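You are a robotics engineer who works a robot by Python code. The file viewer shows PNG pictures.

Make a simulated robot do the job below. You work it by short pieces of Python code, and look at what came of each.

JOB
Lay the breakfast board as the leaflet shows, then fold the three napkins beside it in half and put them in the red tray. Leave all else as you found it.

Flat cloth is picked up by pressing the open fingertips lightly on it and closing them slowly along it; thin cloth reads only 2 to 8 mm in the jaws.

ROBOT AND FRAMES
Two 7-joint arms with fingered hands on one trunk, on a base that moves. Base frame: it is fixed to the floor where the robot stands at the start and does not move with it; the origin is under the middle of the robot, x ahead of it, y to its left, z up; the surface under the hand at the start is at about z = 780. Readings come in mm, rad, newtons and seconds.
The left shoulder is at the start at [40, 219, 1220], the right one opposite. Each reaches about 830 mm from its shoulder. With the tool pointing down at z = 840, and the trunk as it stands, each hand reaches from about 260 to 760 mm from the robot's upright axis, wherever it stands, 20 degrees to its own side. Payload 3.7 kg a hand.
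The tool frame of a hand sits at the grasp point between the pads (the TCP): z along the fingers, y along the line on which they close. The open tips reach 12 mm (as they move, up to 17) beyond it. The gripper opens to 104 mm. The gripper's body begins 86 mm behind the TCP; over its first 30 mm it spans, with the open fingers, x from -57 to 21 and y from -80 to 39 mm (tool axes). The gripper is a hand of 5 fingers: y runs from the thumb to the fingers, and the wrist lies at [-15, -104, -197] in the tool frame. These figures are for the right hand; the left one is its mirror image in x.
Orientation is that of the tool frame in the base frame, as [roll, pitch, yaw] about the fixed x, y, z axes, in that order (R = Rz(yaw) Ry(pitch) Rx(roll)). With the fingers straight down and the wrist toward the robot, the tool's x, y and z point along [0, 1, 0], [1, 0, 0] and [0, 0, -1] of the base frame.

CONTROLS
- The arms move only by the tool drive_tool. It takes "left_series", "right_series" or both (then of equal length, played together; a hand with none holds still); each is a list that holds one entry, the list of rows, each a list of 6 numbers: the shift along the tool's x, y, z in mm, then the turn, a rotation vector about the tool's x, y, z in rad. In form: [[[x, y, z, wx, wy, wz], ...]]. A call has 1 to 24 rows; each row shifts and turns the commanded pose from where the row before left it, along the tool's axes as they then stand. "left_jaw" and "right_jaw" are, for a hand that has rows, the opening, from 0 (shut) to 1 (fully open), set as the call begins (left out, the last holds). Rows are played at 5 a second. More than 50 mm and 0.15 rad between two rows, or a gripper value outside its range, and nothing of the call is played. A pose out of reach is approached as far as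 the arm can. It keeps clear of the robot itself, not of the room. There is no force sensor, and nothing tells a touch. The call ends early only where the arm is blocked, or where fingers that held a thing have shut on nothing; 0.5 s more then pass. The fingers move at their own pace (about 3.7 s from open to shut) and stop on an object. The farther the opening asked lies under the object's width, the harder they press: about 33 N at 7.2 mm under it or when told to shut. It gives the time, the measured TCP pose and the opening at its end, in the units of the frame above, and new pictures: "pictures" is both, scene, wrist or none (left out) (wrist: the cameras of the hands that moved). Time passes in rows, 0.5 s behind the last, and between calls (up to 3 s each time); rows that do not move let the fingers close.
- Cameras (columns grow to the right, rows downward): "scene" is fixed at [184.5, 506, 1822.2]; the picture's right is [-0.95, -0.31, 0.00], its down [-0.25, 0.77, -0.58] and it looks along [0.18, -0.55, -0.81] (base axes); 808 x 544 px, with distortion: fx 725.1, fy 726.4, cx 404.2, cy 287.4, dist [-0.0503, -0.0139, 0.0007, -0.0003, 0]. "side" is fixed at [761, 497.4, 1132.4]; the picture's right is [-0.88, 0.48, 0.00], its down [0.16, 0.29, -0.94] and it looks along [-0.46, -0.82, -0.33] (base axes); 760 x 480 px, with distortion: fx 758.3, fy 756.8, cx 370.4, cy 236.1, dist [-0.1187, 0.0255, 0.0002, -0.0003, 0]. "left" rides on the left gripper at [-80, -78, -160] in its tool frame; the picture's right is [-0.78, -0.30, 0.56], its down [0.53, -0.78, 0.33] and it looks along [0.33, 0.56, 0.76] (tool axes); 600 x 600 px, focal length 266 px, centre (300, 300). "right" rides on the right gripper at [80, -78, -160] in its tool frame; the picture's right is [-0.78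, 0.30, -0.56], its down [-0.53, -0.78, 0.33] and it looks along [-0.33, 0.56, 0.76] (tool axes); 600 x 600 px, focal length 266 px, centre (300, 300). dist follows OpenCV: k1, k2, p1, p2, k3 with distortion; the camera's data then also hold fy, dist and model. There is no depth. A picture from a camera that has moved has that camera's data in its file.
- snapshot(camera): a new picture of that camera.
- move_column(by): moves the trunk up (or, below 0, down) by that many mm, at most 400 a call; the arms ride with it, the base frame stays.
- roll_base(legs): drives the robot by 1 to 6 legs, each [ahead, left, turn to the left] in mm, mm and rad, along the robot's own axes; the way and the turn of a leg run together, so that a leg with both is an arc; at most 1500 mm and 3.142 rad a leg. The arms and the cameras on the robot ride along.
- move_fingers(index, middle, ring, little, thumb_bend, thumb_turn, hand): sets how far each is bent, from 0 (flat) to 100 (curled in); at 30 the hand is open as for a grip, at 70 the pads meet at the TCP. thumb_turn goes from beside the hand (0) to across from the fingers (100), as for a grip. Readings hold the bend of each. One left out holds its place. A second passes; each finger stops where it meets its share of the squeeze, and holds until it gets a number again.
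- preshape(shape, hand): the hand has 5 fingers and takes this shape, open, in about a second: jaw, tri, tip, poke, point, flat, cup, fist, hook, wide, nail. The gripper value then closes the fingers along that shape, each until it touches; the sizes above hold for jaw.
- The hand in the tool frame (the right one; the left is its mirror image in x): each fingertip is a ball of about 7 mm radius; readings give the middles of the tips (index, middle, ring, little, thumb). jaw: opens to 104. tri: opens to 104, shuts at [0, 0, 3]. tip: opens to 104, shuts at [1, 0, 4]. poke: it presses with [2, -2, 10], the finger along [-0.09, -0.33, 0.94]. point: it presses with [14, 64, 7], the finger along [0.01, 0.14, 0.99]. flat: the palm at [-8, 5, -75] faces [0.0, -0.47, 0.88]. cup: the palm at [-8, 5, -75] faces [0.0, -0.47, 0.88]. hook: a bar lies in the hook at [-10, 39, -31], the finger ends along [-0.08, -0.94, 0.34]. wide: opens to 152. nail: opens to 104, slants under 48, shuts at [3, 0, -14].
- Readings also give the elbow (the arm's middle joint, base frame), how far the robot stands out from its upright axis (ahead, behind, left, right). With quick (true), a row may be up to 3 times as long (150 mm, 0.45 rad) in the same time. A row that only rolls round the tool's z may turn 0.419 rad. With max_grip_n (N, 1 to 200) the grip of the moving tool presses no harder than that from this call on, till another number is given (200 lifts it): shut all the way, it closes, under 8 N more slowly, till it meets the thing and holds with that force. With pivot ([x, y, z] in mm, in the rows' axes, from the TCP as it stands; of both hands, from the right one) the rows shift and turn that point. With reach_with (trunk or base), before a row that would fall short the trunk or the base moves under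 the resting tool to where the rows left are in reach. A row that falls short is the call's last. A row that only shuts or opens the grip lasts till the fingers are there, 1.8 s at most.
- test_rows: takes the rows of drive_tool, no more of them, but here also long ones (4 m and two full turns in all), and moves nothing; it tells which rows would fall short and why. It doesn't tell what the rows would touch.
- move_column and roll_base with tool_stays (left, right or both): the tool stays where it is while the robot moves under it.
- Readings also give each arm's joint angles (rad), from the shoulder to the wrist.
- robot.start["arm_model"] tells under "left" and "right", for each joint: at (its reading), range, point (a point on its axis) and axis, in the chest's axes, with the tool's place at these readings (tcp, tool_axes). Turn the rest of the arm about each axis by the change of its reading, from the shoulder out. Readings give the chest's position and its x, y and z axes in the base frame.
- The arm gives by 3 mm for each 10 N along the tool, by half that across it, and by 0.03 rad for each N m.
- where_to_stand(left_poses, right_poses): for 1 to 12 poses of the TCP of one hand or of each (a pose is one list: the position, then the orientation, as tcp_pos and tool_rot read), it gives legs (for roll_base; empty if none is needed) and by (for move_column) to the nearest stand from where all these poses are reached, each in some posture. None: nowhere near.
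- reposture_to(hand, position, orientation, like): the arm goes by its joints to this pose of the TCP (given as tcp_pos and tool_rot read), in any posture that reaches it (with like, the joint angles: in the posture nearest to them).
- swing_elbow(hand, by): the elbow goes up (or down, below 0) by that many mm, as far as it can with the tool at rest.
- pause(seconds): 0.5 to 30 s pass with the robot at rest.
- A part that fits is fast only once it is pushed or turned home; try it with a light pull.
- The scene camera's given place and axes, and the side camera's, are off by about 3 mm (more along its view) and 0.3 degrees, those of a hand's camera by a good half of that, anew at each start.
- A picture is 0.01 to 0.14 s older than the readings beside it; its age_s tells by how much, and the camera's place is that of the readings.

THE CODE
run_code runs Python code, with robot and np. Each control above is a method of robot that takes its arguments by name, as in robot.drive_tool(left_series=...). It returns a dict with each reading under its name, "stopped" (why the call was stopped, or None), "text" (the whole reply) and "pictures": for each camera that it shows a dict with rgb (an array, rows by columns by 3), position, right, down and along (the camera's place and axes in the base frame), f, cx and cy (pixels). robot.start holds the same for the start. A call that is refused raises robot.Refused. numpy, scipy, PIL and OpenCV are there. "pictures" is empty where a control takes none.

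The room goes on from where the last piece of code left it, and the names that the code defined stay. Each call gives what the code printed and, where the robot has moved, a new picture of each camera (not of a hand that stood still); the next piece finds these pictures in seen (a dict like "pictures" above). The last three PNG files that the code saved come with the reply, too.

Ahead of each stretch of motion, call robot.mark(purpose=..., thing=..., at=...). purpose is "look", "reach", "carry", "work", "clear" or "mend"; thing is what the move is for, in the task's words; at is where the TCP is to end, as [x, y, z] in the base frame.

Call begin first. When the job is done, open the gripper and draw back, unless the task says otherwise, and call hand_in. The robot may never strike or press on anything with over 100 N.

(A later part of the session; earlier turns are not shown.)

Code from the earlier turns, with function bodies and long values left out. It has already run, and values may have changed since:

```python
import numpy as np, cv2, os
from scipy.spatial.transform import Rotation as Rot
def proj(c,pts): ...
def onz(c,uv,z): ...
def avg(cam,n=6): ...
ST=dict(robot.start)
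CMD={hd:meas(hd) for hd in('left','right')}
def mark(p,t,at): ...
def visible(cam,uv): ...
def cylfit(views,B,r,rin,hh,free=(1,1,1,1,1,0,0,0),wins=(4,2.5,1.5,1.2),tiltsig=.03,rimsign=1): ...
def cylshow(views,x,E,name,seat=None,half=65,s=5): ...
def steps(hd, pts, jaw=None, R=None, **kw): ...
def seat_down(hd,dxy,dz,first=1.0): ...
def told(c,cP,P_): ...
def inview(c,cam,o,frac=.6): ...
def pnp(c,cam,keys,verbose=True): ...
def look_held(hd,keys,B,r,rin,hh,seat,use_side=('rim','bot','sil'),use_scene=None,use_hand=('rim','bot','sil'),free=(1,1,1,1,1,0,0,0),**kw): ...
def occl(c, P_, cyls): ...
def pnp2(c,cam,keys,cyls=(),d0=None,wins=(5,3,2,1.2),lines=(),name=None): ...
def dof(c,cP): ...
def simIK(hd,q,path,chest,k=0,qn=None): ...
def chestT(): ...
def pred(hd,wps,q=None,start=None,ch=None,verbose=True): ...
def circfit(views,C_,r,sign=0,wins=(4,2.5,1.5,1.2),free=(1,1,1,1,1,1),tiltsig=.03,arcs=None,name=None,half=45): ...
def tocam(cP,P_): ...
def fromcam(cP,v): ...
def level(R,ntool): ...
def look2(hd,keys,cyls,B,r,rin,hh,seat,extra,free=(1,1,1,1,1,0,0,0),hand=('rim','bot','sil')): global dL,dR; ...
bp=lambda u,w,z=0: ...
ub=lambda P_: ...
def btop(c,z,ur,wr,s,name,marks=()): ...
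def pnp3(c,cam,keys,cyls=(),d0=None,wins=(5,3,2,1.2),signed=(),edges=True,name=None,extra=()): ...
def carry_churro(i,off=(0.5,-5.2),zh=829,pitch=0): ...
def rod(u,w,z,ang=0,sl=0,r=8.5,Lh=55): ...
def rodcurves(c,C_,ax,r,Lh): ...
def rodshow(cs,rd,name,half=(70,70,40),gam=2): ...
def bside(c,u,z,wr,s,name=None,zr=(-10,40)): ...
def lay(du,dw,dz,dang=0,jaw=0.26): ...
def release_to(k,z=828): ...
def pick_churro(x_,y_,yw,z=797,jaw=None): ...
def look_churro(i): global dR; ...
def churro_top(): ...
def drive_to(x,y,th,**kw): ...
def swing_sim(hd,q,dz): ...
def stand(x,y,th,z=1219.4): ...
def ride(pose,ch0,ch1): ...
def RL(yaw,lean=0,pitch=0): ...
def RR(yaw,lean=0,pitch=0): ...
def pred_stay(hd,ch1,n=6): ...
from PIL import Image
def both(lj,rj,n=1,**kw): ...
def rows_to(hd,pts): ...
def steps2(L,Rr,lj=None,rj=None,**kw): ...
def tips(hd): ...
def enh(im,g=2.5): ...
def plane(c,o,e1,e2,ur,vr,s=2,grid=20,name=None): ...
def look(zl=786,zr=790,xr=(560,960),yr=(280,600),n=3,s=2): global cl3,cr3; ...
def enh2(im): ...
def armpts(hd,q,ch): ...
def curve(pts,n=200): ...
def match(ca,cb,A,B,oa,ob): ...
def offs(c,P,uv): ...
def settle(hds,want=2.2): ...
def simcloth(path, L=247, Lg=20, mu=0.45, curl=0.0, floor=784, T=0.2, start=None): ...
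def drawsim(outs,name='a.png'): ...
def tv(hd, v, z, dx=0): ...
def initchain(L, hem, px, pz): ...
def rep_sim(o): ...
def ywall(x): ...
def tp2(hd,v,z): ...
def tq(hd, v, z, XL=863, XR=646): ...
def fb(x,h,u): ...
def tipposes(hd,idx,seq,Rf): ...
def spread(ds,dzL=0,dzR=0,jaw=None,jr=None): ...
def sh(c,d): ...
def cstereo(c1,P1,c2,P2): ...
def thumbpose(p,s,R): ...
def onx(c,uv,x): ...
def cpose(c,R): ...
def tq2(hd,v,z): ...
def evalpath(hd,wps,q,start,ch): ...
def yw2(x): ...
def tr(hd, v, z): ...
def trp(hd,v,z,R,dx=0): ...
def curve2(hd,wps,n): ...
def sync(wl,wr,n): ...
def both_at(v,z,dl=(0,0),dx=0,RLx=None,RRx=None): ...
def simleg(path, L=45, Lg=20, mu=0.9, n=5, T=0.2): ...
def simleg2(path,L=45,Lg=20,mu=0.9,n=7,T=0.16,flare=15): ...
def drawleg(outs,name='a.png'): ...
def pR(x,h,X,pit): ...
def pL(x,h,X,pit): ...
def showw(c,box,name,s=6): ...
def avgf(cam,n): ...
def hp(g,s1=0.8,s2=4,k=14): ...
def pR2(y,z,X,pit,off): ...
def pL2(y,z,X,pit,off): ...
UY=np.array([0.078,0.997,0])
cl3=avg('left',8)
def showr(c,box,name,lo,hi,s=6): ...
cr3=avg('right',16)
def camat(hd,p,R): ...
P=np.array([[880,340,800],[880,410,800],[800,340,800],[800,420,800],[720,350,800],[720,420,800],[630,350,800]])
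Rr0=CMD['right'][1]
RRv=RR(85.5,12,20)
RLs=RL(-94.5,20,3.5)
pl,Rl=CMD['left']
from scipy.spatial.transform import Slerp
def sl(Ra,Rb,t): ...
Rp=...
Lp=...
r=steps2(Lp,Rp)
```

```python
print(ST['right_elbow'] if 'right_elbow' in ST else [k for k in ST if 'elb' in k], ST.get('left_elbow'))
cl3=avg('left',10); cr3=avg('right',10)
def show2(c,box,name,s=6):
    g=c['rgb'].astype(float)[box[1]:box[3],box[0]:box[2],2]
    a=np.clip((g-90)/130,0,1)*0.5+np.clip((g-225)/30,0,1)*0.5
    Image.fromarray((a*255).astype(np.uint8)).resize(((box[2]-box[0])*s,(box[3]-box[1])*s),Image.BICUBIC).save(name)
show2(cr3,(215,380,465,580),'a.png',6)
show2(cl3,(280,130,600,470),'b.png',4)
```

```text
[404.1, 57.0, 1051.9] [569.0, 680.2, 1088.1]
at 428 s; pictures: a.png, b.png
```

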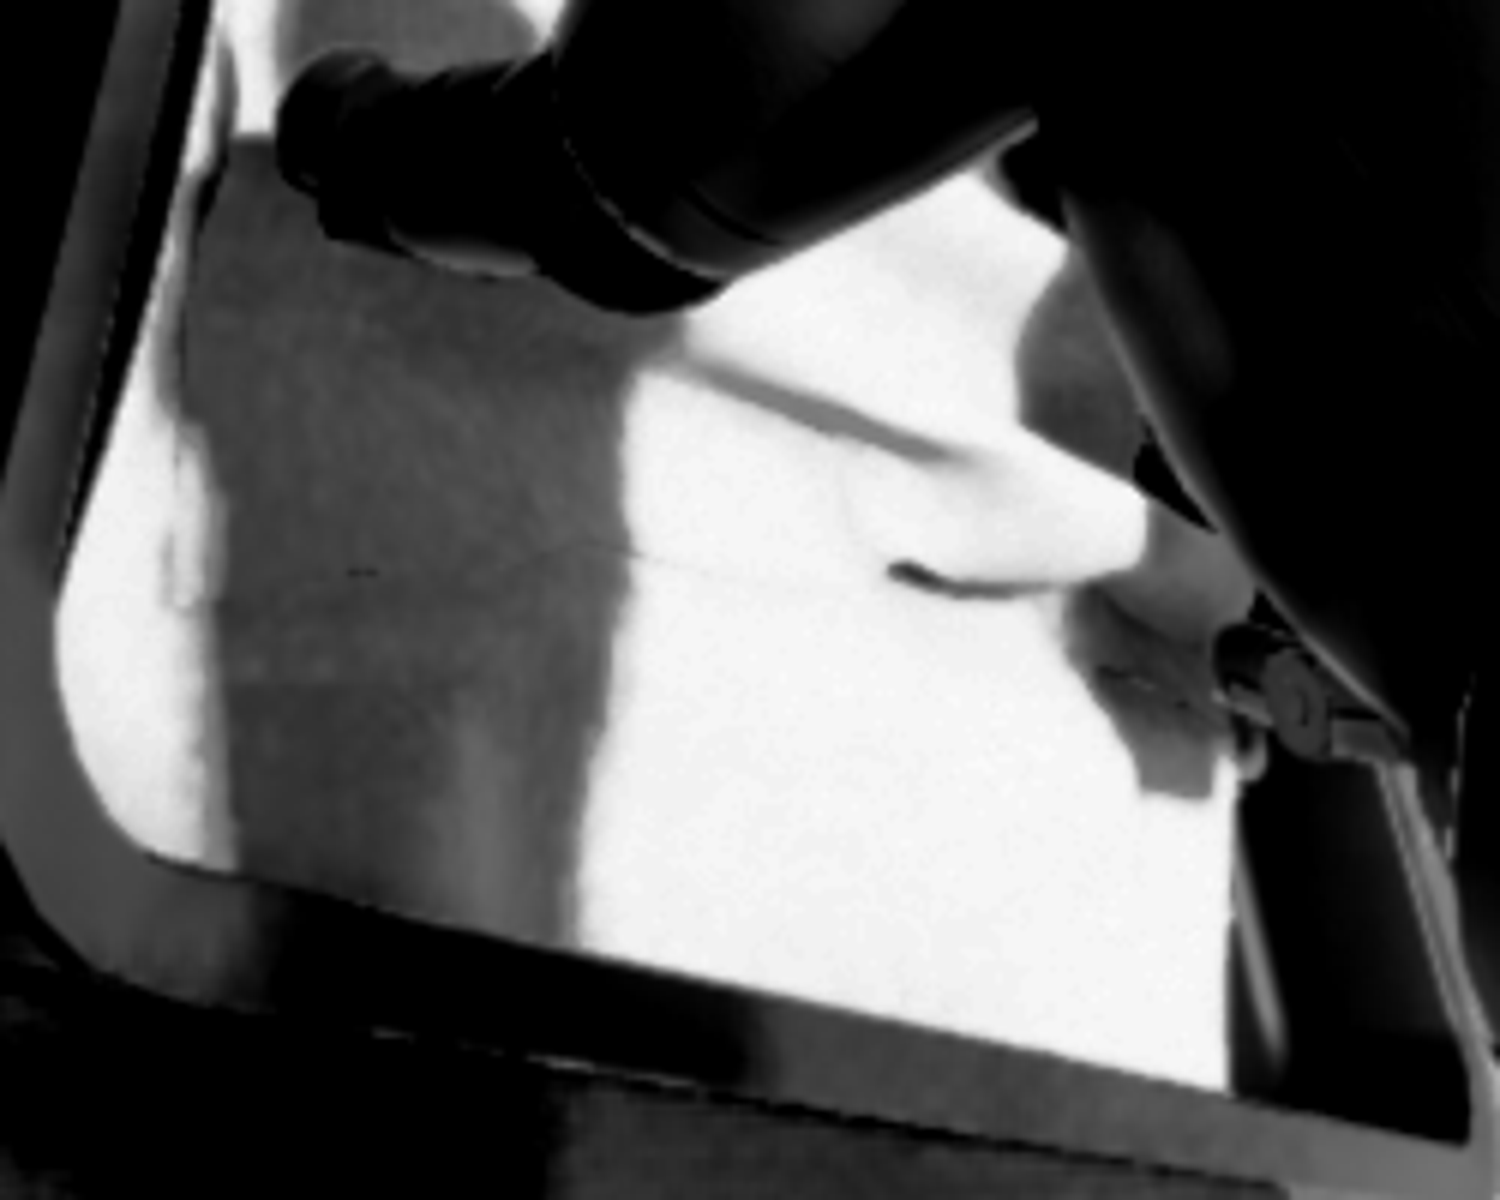

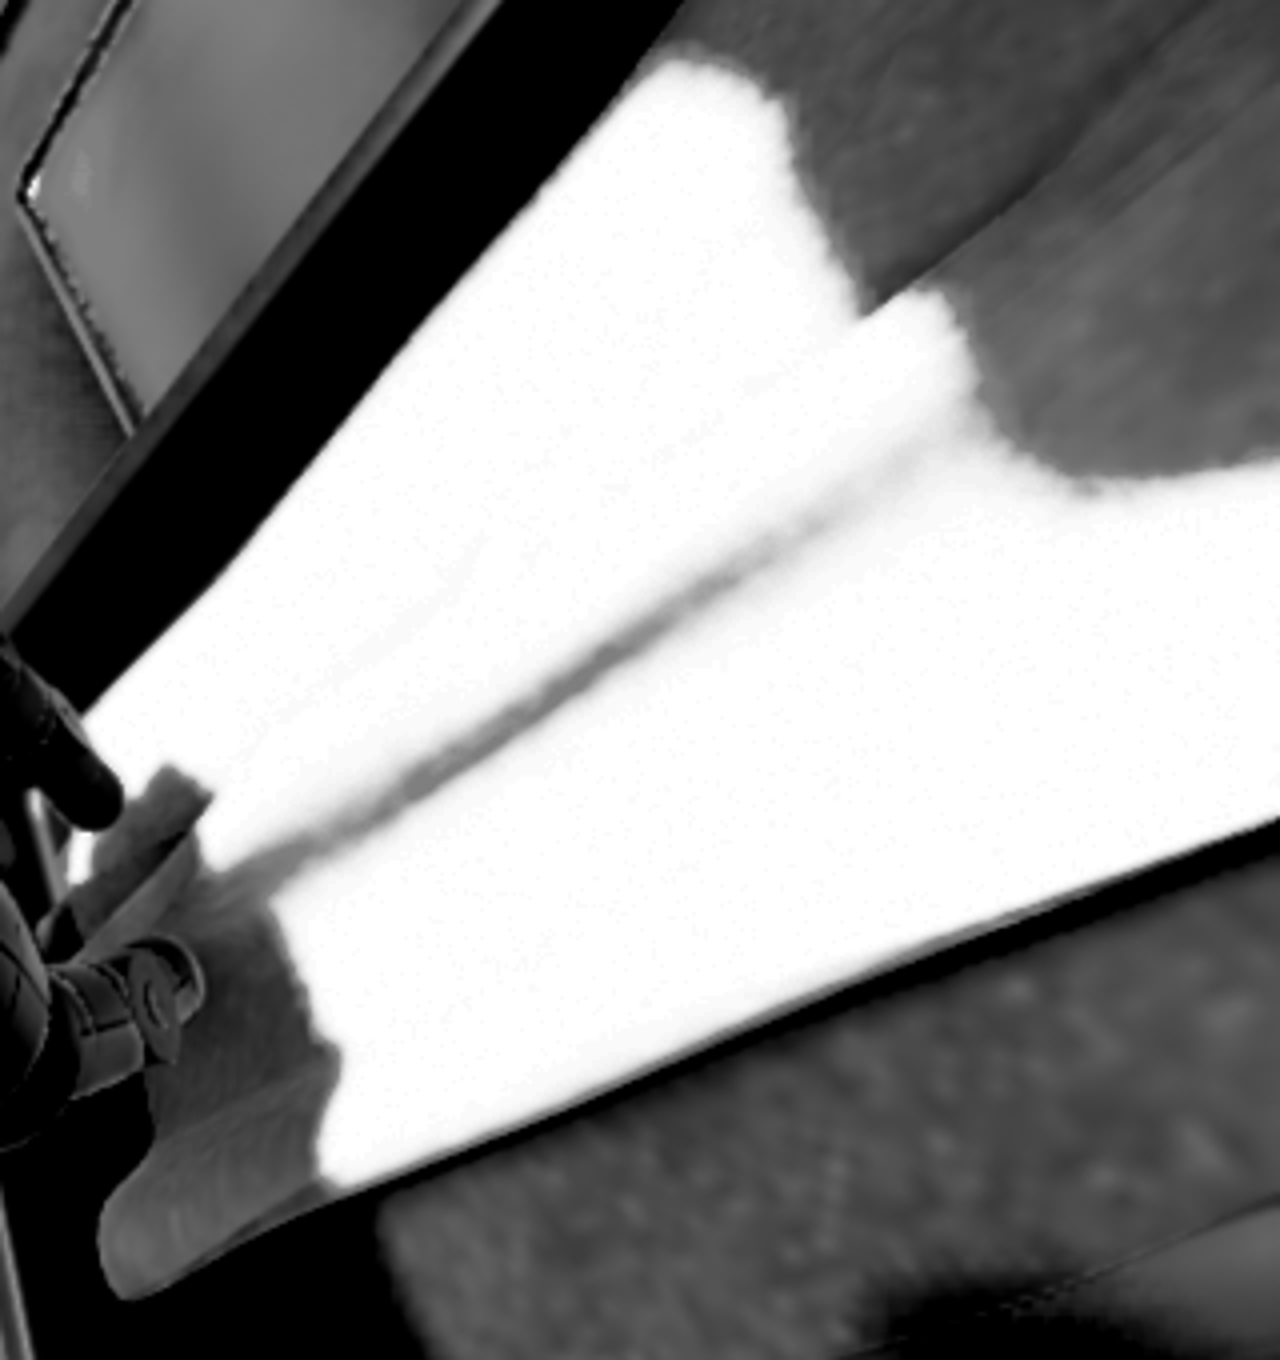

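```python
for nm,uv in dict(c=(175,600),h1=(360,572),h2=(580,545),h3=(750,585),g1=(900,575),g2=(970,592),g3=(1060,588),h4=(1110,668),h5=(1185,705),h6=(1230,712),rb1=(1110,590),rb2=(1180,640),rb3=(1240,615),rt=(1150,495),rt2=(950,450),rt3=(690,365),idx=(1240,660)).items():
    u=(215+uv[0]/6,380+uv[1]/6)
    print(nm,[np.round(onz(cr3,u,z)[0]-[5,14,5.5],0).tolist() for z in (799,803,812)])
print(proj(cr3,np.array([[844.6,374.3,823.6]])+[5,14,5.5]), (215+1240/6,380+660/6))
Image.fromarray(cr3['rgb'][430:570,350:460]).resize((1100,1400),Image.BICUBIC).save('a.png')
Image.fromarray(cl3['rgb'][290:470,275:405]).resize((1040,1440),Image.BICUBIC).save('b.png')
```

```text
c [[626.0, 358.0, 794.0], [623.0, 357.0, 798.0], [615.0, 355.0, 806.0]]
h1 [[653.0, 365.0, 794.0], [649.0, 364.0, 798.0], [640.0, 361.0, 806.0]]
h2 [[694.0, 374.0, 794.0], [689.0, 373.0, 798.0], [677.0, 369.0, 806.0]]
h3 [[735.0, 376.0, 794.0], [728.0, 374.0, 798.0], [714.0, 371.0, 806.0]]
g1 [[781.0, 384.0, 794.0], [773.0, 382.0, 798.0], [757.0, 378.0, 806.0]]
g2 [[805.0, 385.0, 794.0], [797.0, 383.0, 798.0], [779.0, 380.0, 806.0]]
g3 [[843.0, 391.0, 794.0], [834.0, 389.0, 798.0], [814.0, 385.0, 806.0]]
h4 [[858.0, 381.0, 794.0], [849.0, 379.0, 798.0], [827.0, 375.0, 806.0]]
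h5 [[891.0, 378.0, 794.0], [881.0, 377.0, 798.0], [857.0, 373.0, 806.0]]
h6 [[915.0, 380.0, 794.0], [904.0, 378.0, 798.0], [879.0, 375.0, 806.0]]
rb1 [[867.0, 394.0, 794.0], [857.0, 393.0, 798.0], [835.0, 388.0, 806.0]]
rb2 [[897.0, 390.0, 794.0], [887.0, 388.0, 798.0], [863.0, 384.0, 806.0]]
rb3 [[937.0, 400.0, 794.0], [926.0, 398.0, 798.0], [900.0, 393.0, 806.0]]
rt [[901.0, 418.0, 794.0], [891.0, 415.0, 798.0], [867.0, 409.0, 806.0]]
rt2 [[807.0, 408.0, 794.0], [799.0, 406.0, 798.0], [781.0, 400.0, 806.0]]
rt3 [[724.0, 403.0, 794.0], [718.0, 401.0, 798.0], [704.0, 396.0, 806.0]]
idx [[929.0, 391.0, 794.0], [918.0, 389.0, 798.0], [892.0, 385.0, 806.0]]
[[422.61008132 492.65185746]] (421.66666666666663, 490.0)
at 428 s; pictures: a.png, b.png
```

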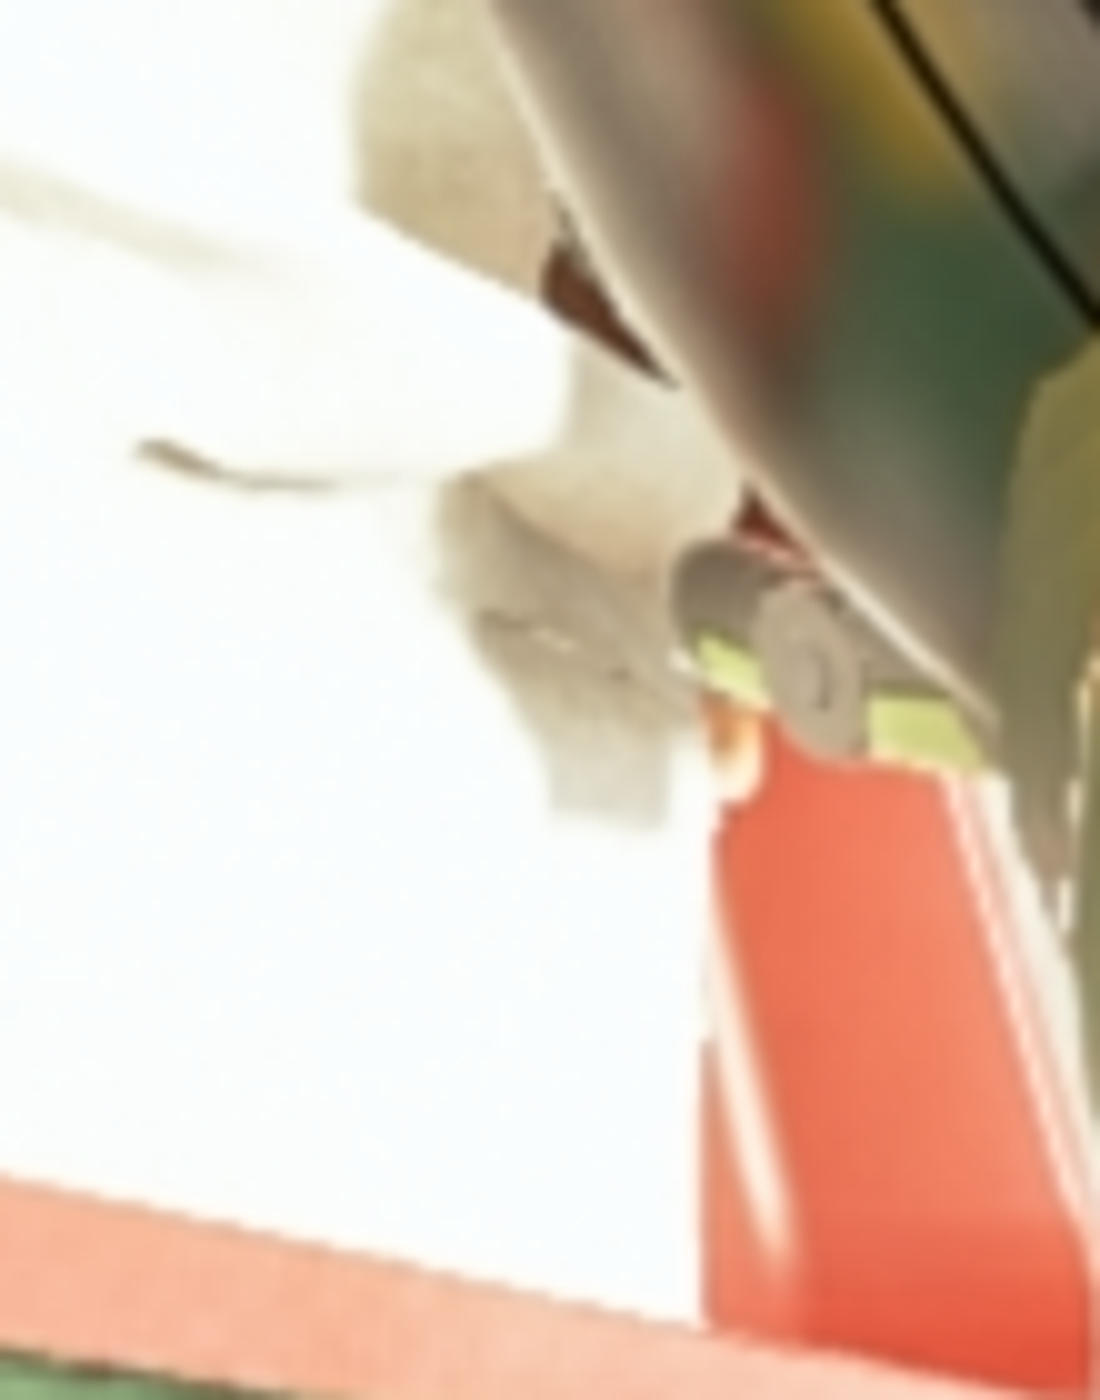

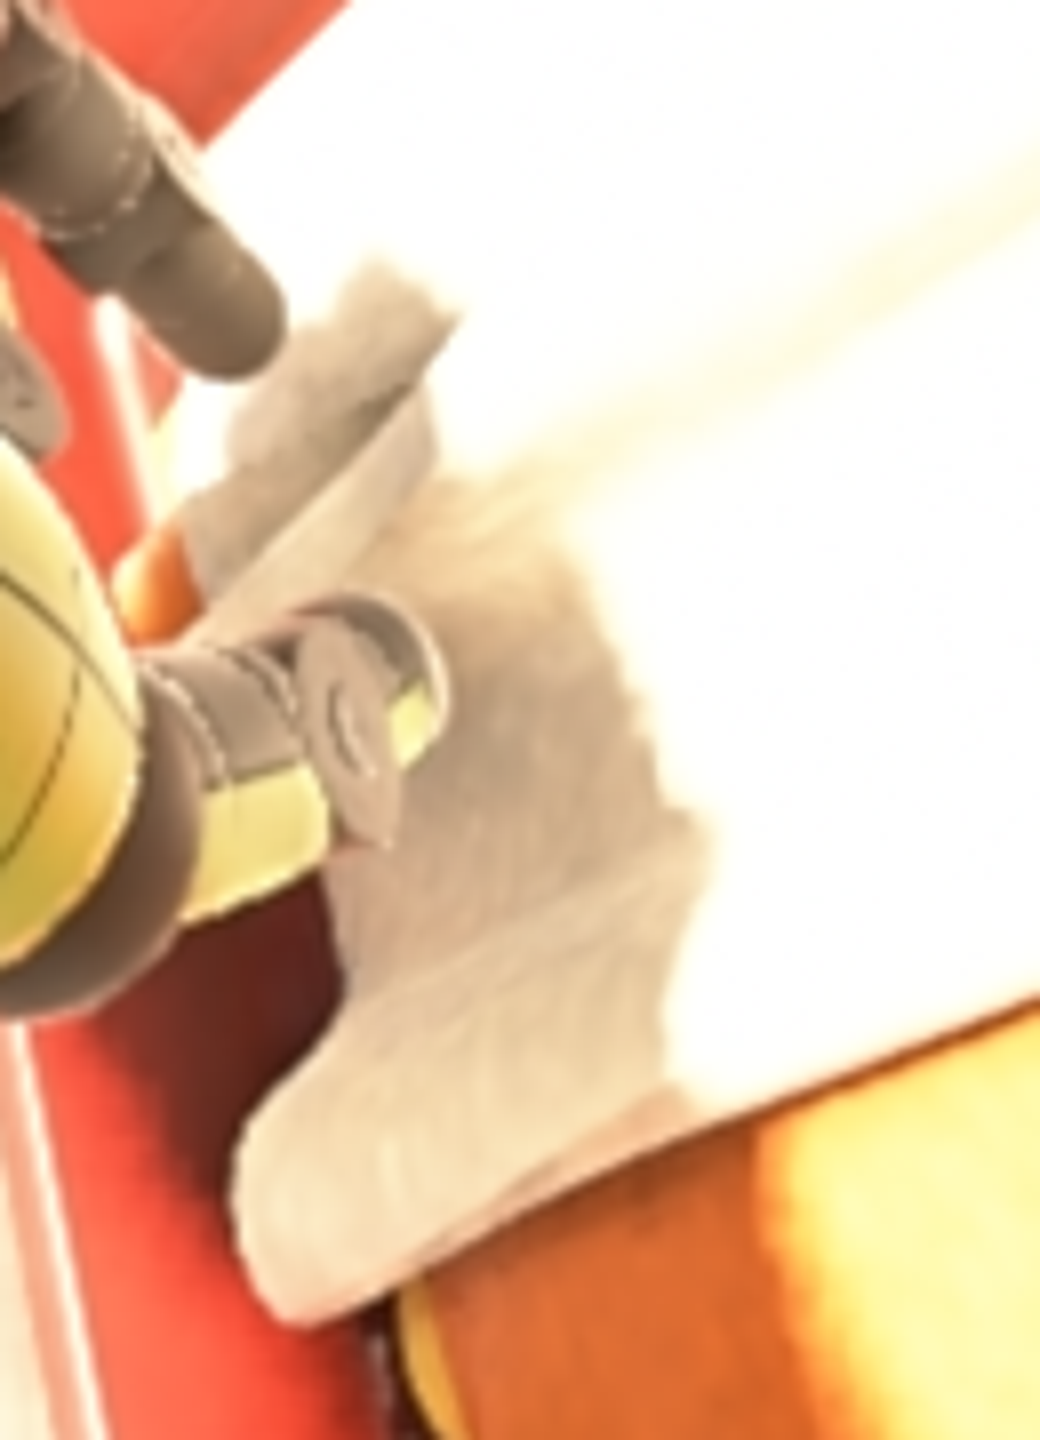

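```python
mark('mend','white napkin',(858,400,801))
r=steps2([(851,395,819),(855,396.5,811),(857.5,398,806),(858.2,399.5,802.5),(858.2,399.7,800.5)],None)
tips('left')
cl3=avg('left',5); cr3=avg('right',5)
A=Image.fromarray(cr3['rgb'][430:570,350:460]).resize((660,840),Image.BICUBIC)
B=Image.fromarray(cl3['rgb'][250:460,265:430]).resize((660,840),Image.BICUBIC)
Image.fromarray(np.hstack([np.array(A),np.array(B)])).save('a.png')
```

```text
left t 429.0 pos [857.5 399.2 800.5] err [-0.7 -0.5  0. ] [ 0.001  0.001 -0.004] w 21.7 q [1.098, 0.133, -1.267, 0.513, 1.85, -0.771, -1.616] stop None
left tool [[0.0, 18.0, 3.9], [0.8, -18.9, 2.2]] base [[857.3, 381.0, 797.9], [860.5, 417.8, 797.6]]
at 429 s; pictures: scene, left, side, a.png
```

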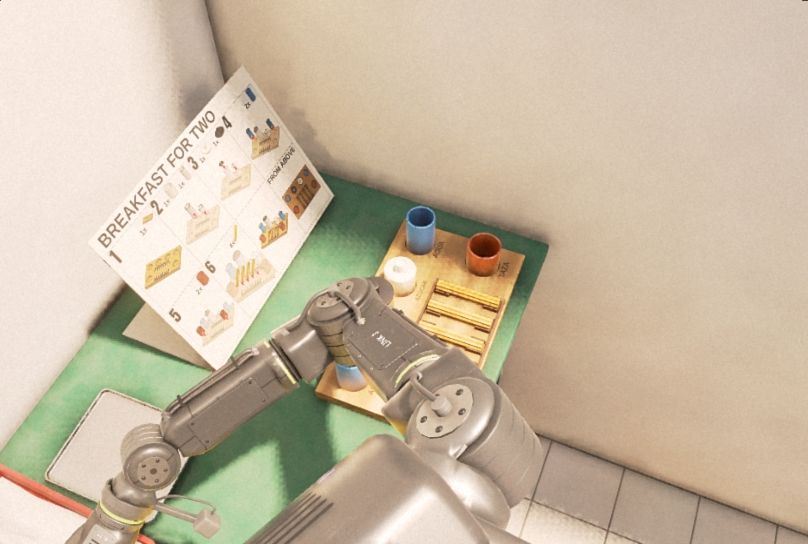

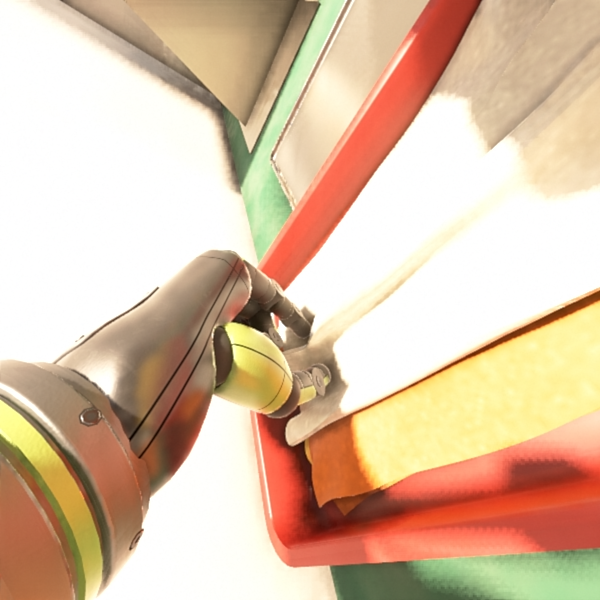

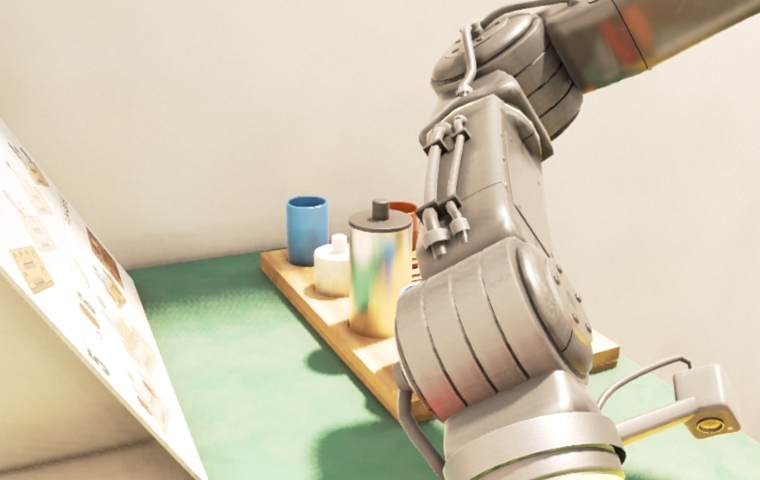

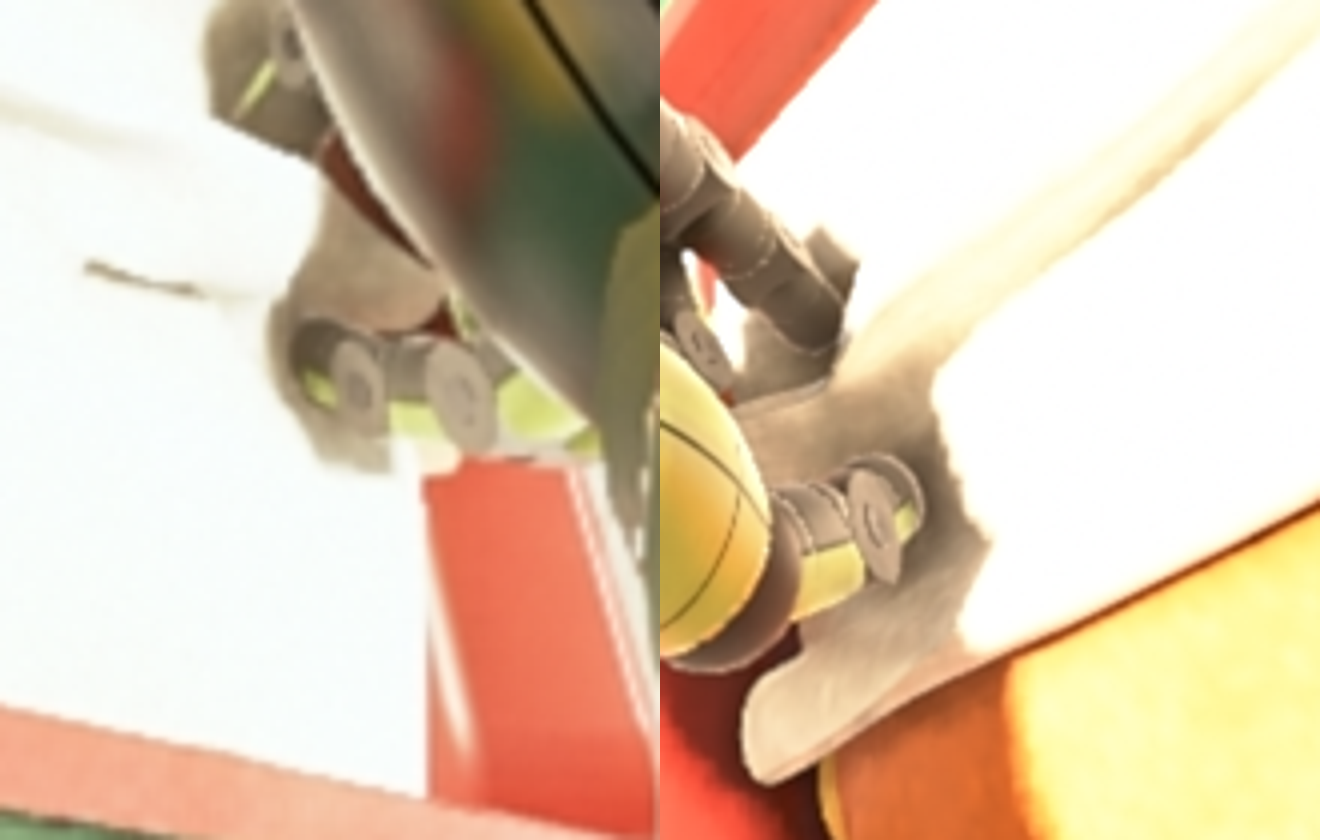

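```python
RLs2=RL(-94.5,20,5)
r=steps2([((858.2,399.7,799.4),RLs2)],None); tips('left')
p0=CMD['left'][0].copy(); U=np.array(UY)
r=steps2([tuple(p0-U*d) for d in (1,2.2,3.6,5,6.3,7.3,7.3)],None,lj=0.36); tips('left')
def pair(name='a.png',bl=(250,460,265,430)):
    global cl3,cr3
    cl3=avg('left',5); cr3=avg('right',5)
    A=Image.fromarray(cr3['rgb'][430:570,350:460]).resize((660,840),Image.BICUBIC)
    B=Image.fromarray(cl3['rgb'][bl[0]:bl[1],bl[2]:bl[3]]).resize((660,840),Image.BICUBIC)
    Image.fromarray(np.hstack([np.array(A),np.array(B)])).save(name)
pair()
```

```text
left t 429.7 pos [857.5 399.6 800.2] err [-0.7 -0.1  0.8] [-0.001 -0.    -0.003] w 21.8 q [1.087, 0.134, -1.239, 0.504, 1.873, -0.775, -1.655] stop None
left tool [[0.0, 18.0, 3.9], [0.8, -18.9, 2.2]] base [[857.3, 381.3, 798.1], [860.5, 418.1, 796.8]]
left t 431.6 pos [857.  391.7 799.5] err [-0.6 -0.7  0.1] [ 0.001 -0.    -0.004] w 27.2 q [1.091, 0.106, -1.234, 0.471, 1.871, -0.775, -1.663] stop None
left tool [[-1.3, 14.8, 2.9], [0.4, -19.5, 1.5]] base [[855.5, 376.8, 797.6], [859.5, 410.9, 796.6]]
at 432 s; pictures: scene, left, side, a.png
```

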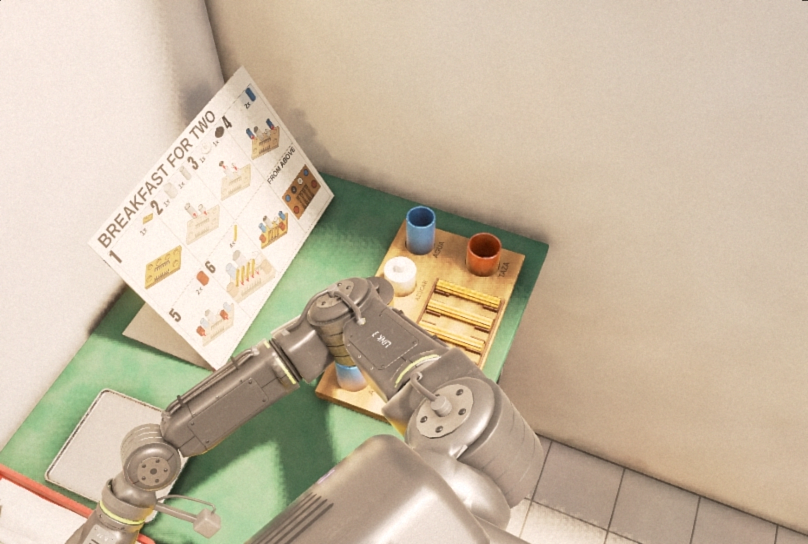

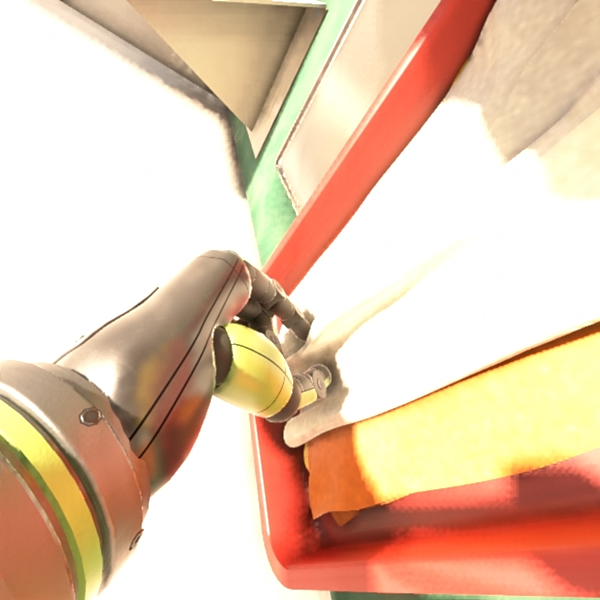

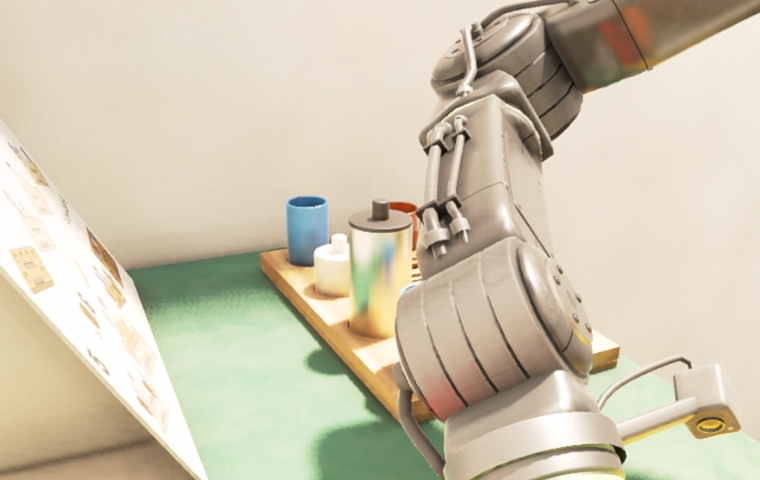

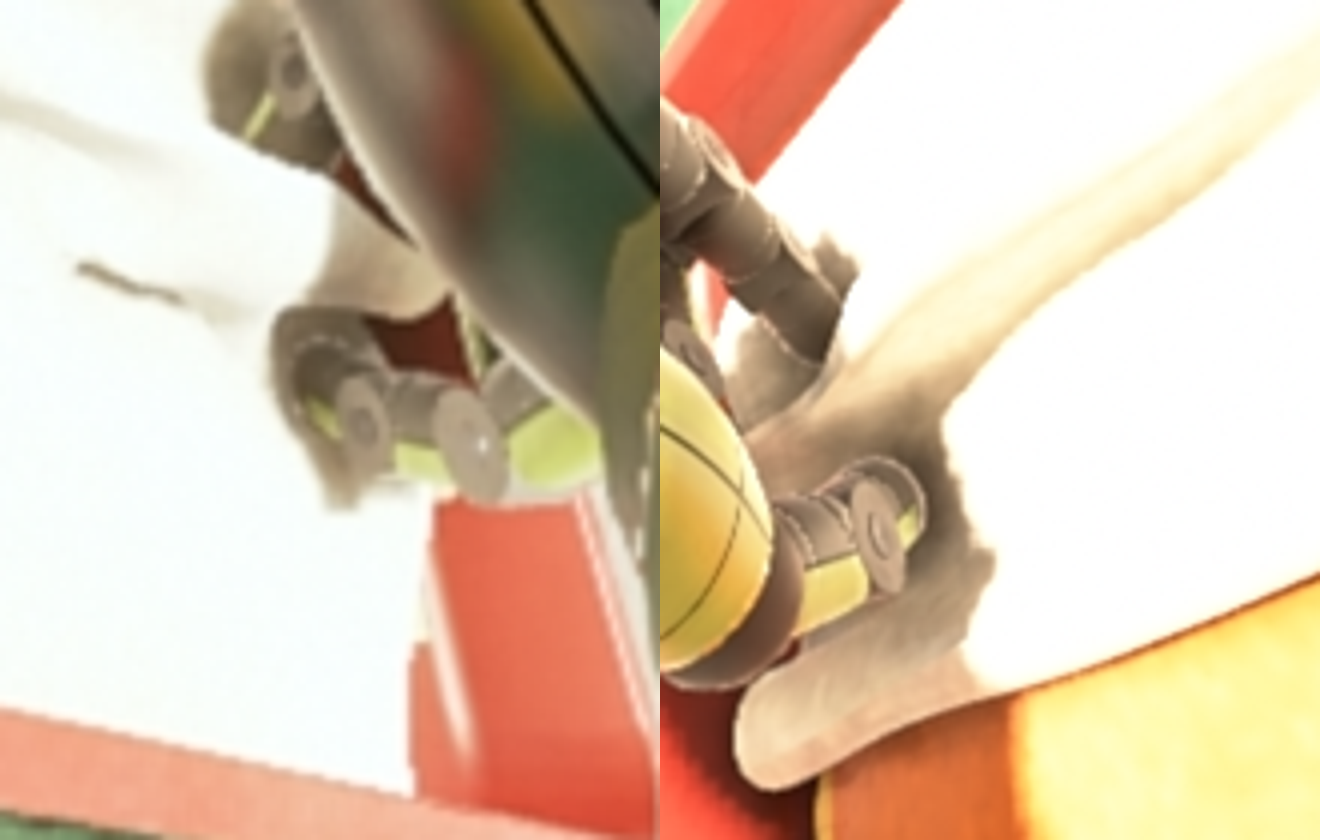

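```python
pair('a.png')
look(798,803,yr=(270,590))
```

```text
at 432 s; pictures: a.png, b.png
```

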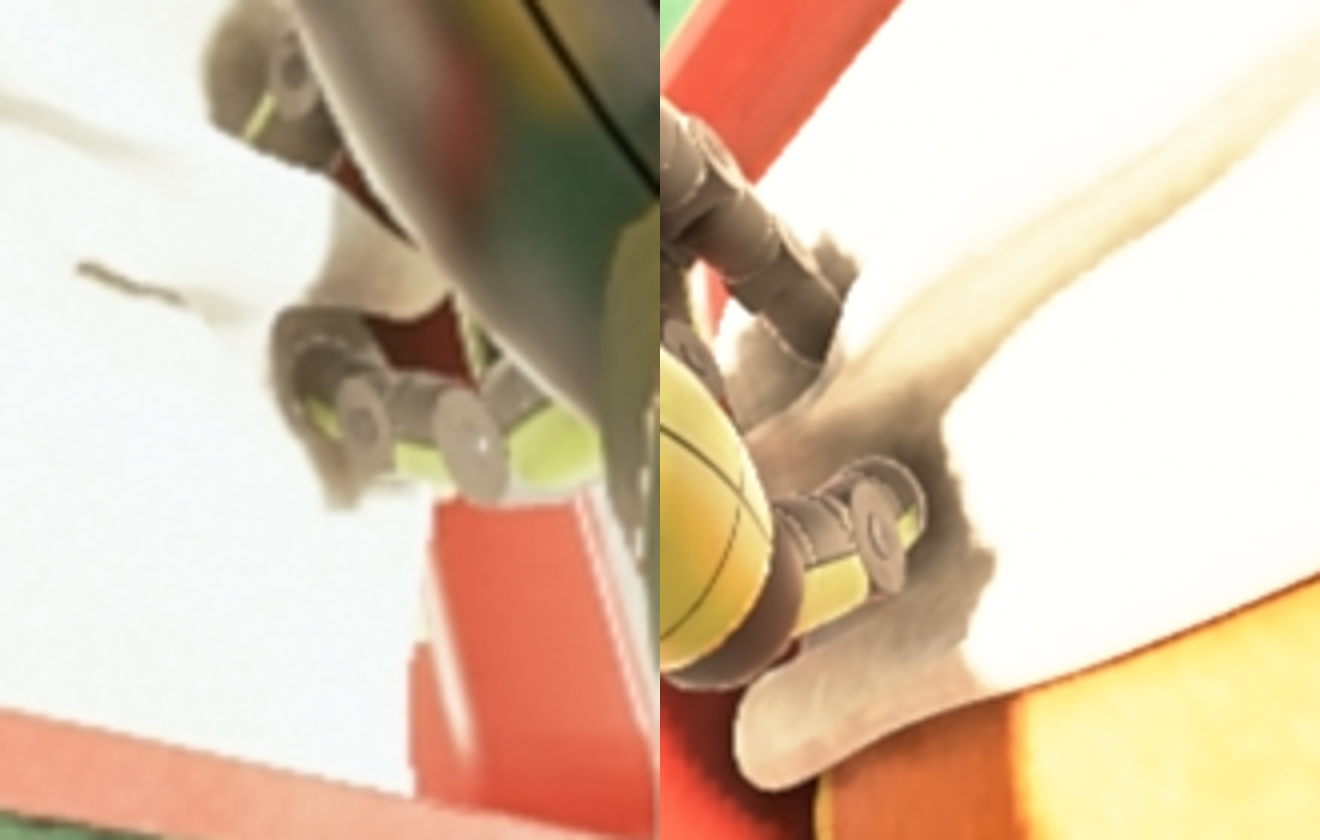

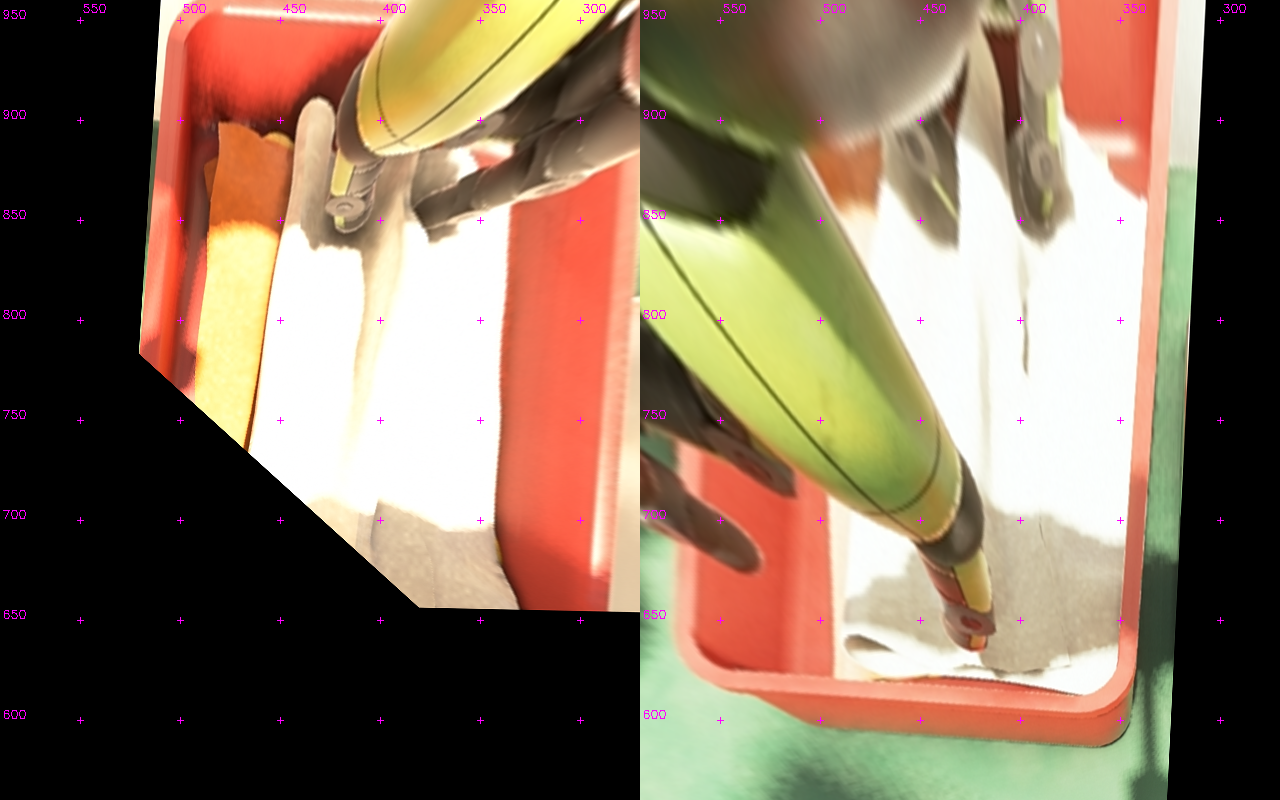

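```python
p0=CMD['left'][0].copy()
pts=[(tuple(p0+[0,0,0.35*k/3]),RL(-94.5,20,5+k/3)) for k in (1,2,3,3,3,3)]
r=steps2(pts,None,lj=0.48); tips('left')
pair('a.png')
```

```text
left t 433.1 pos [857.5 391.2 800.8] err [-0.1 -1.2  1. ] [ 0.004  0.003 -0.006] w 51.0 q [1.089, 0.105, -1.218, 0.461, 1.885, -0.784, -1.682] stop None
left tool [[-0.2, 31.2, 4.1], [1.0, -34.8, 2.9]] base [[856.0, 359.8, 800.0], [862.3, 425.3, 794.9]]
at 433 s; pictures: scene, left, side, a.png
```

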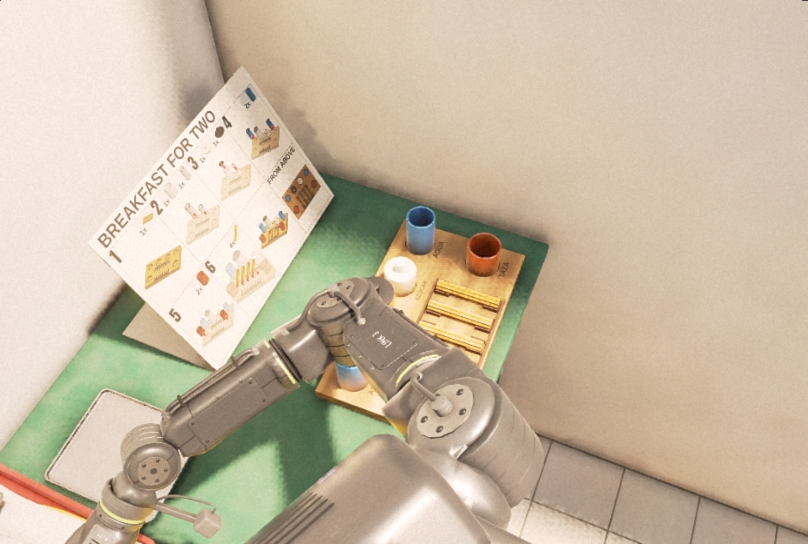

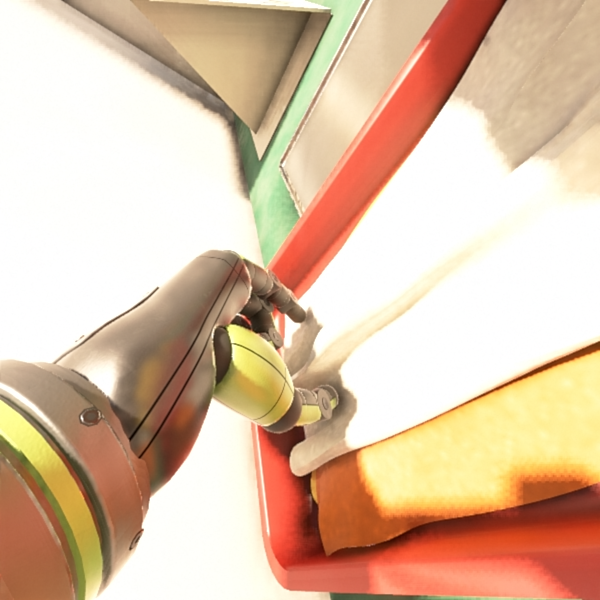

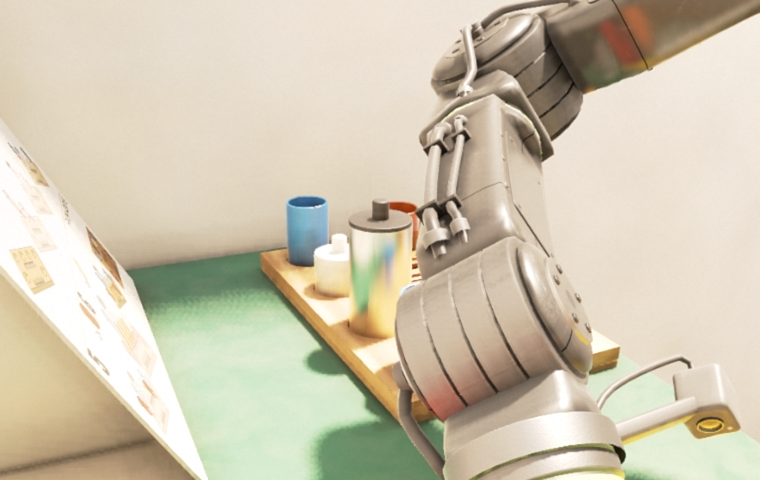

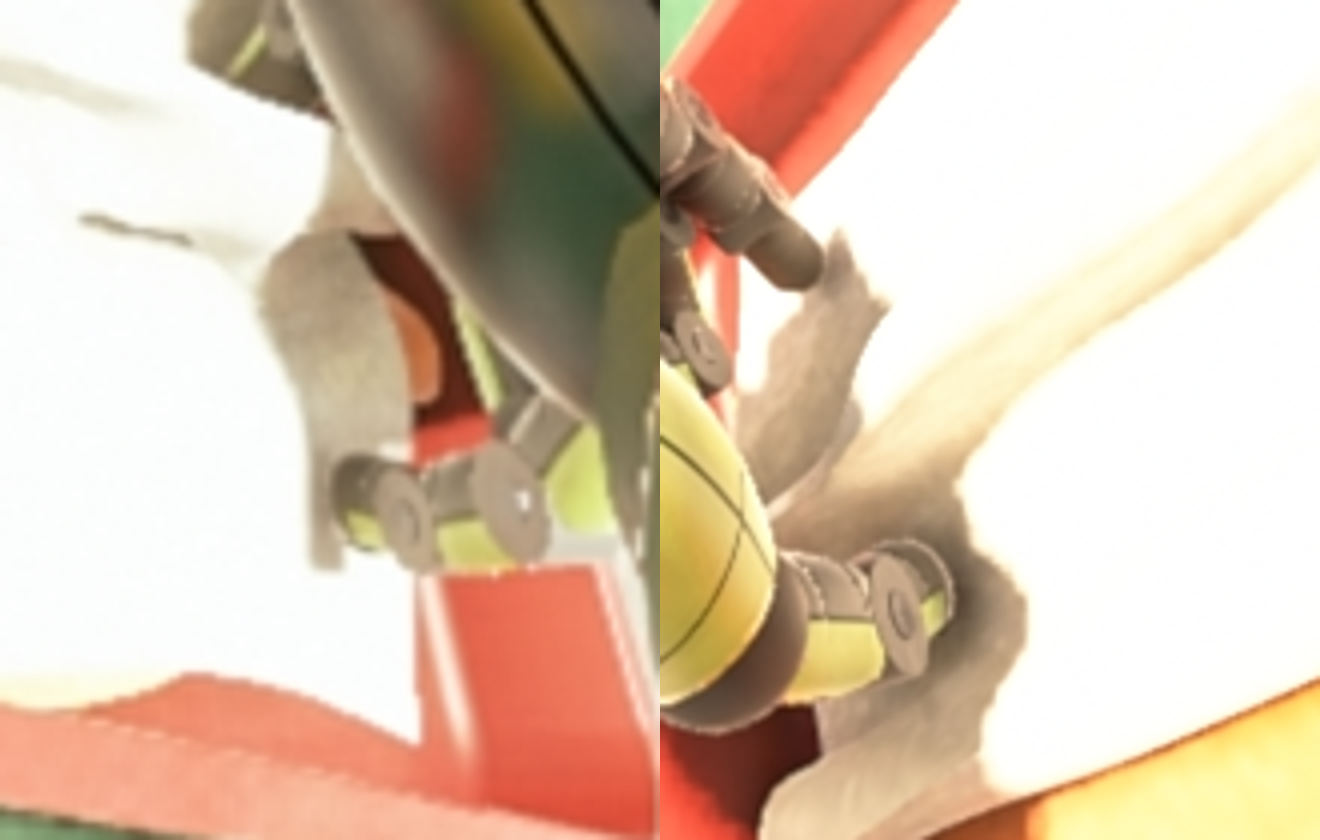

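```python
look(798,803,yr=(270,590),n=8)
show2(cr3,(215,380,465,580),'a.png',6)
show2(cl3,(280,130,600,490),'c.png',4)
```

```text
at 433 s; pictures: b.png, a.png, c.png
```

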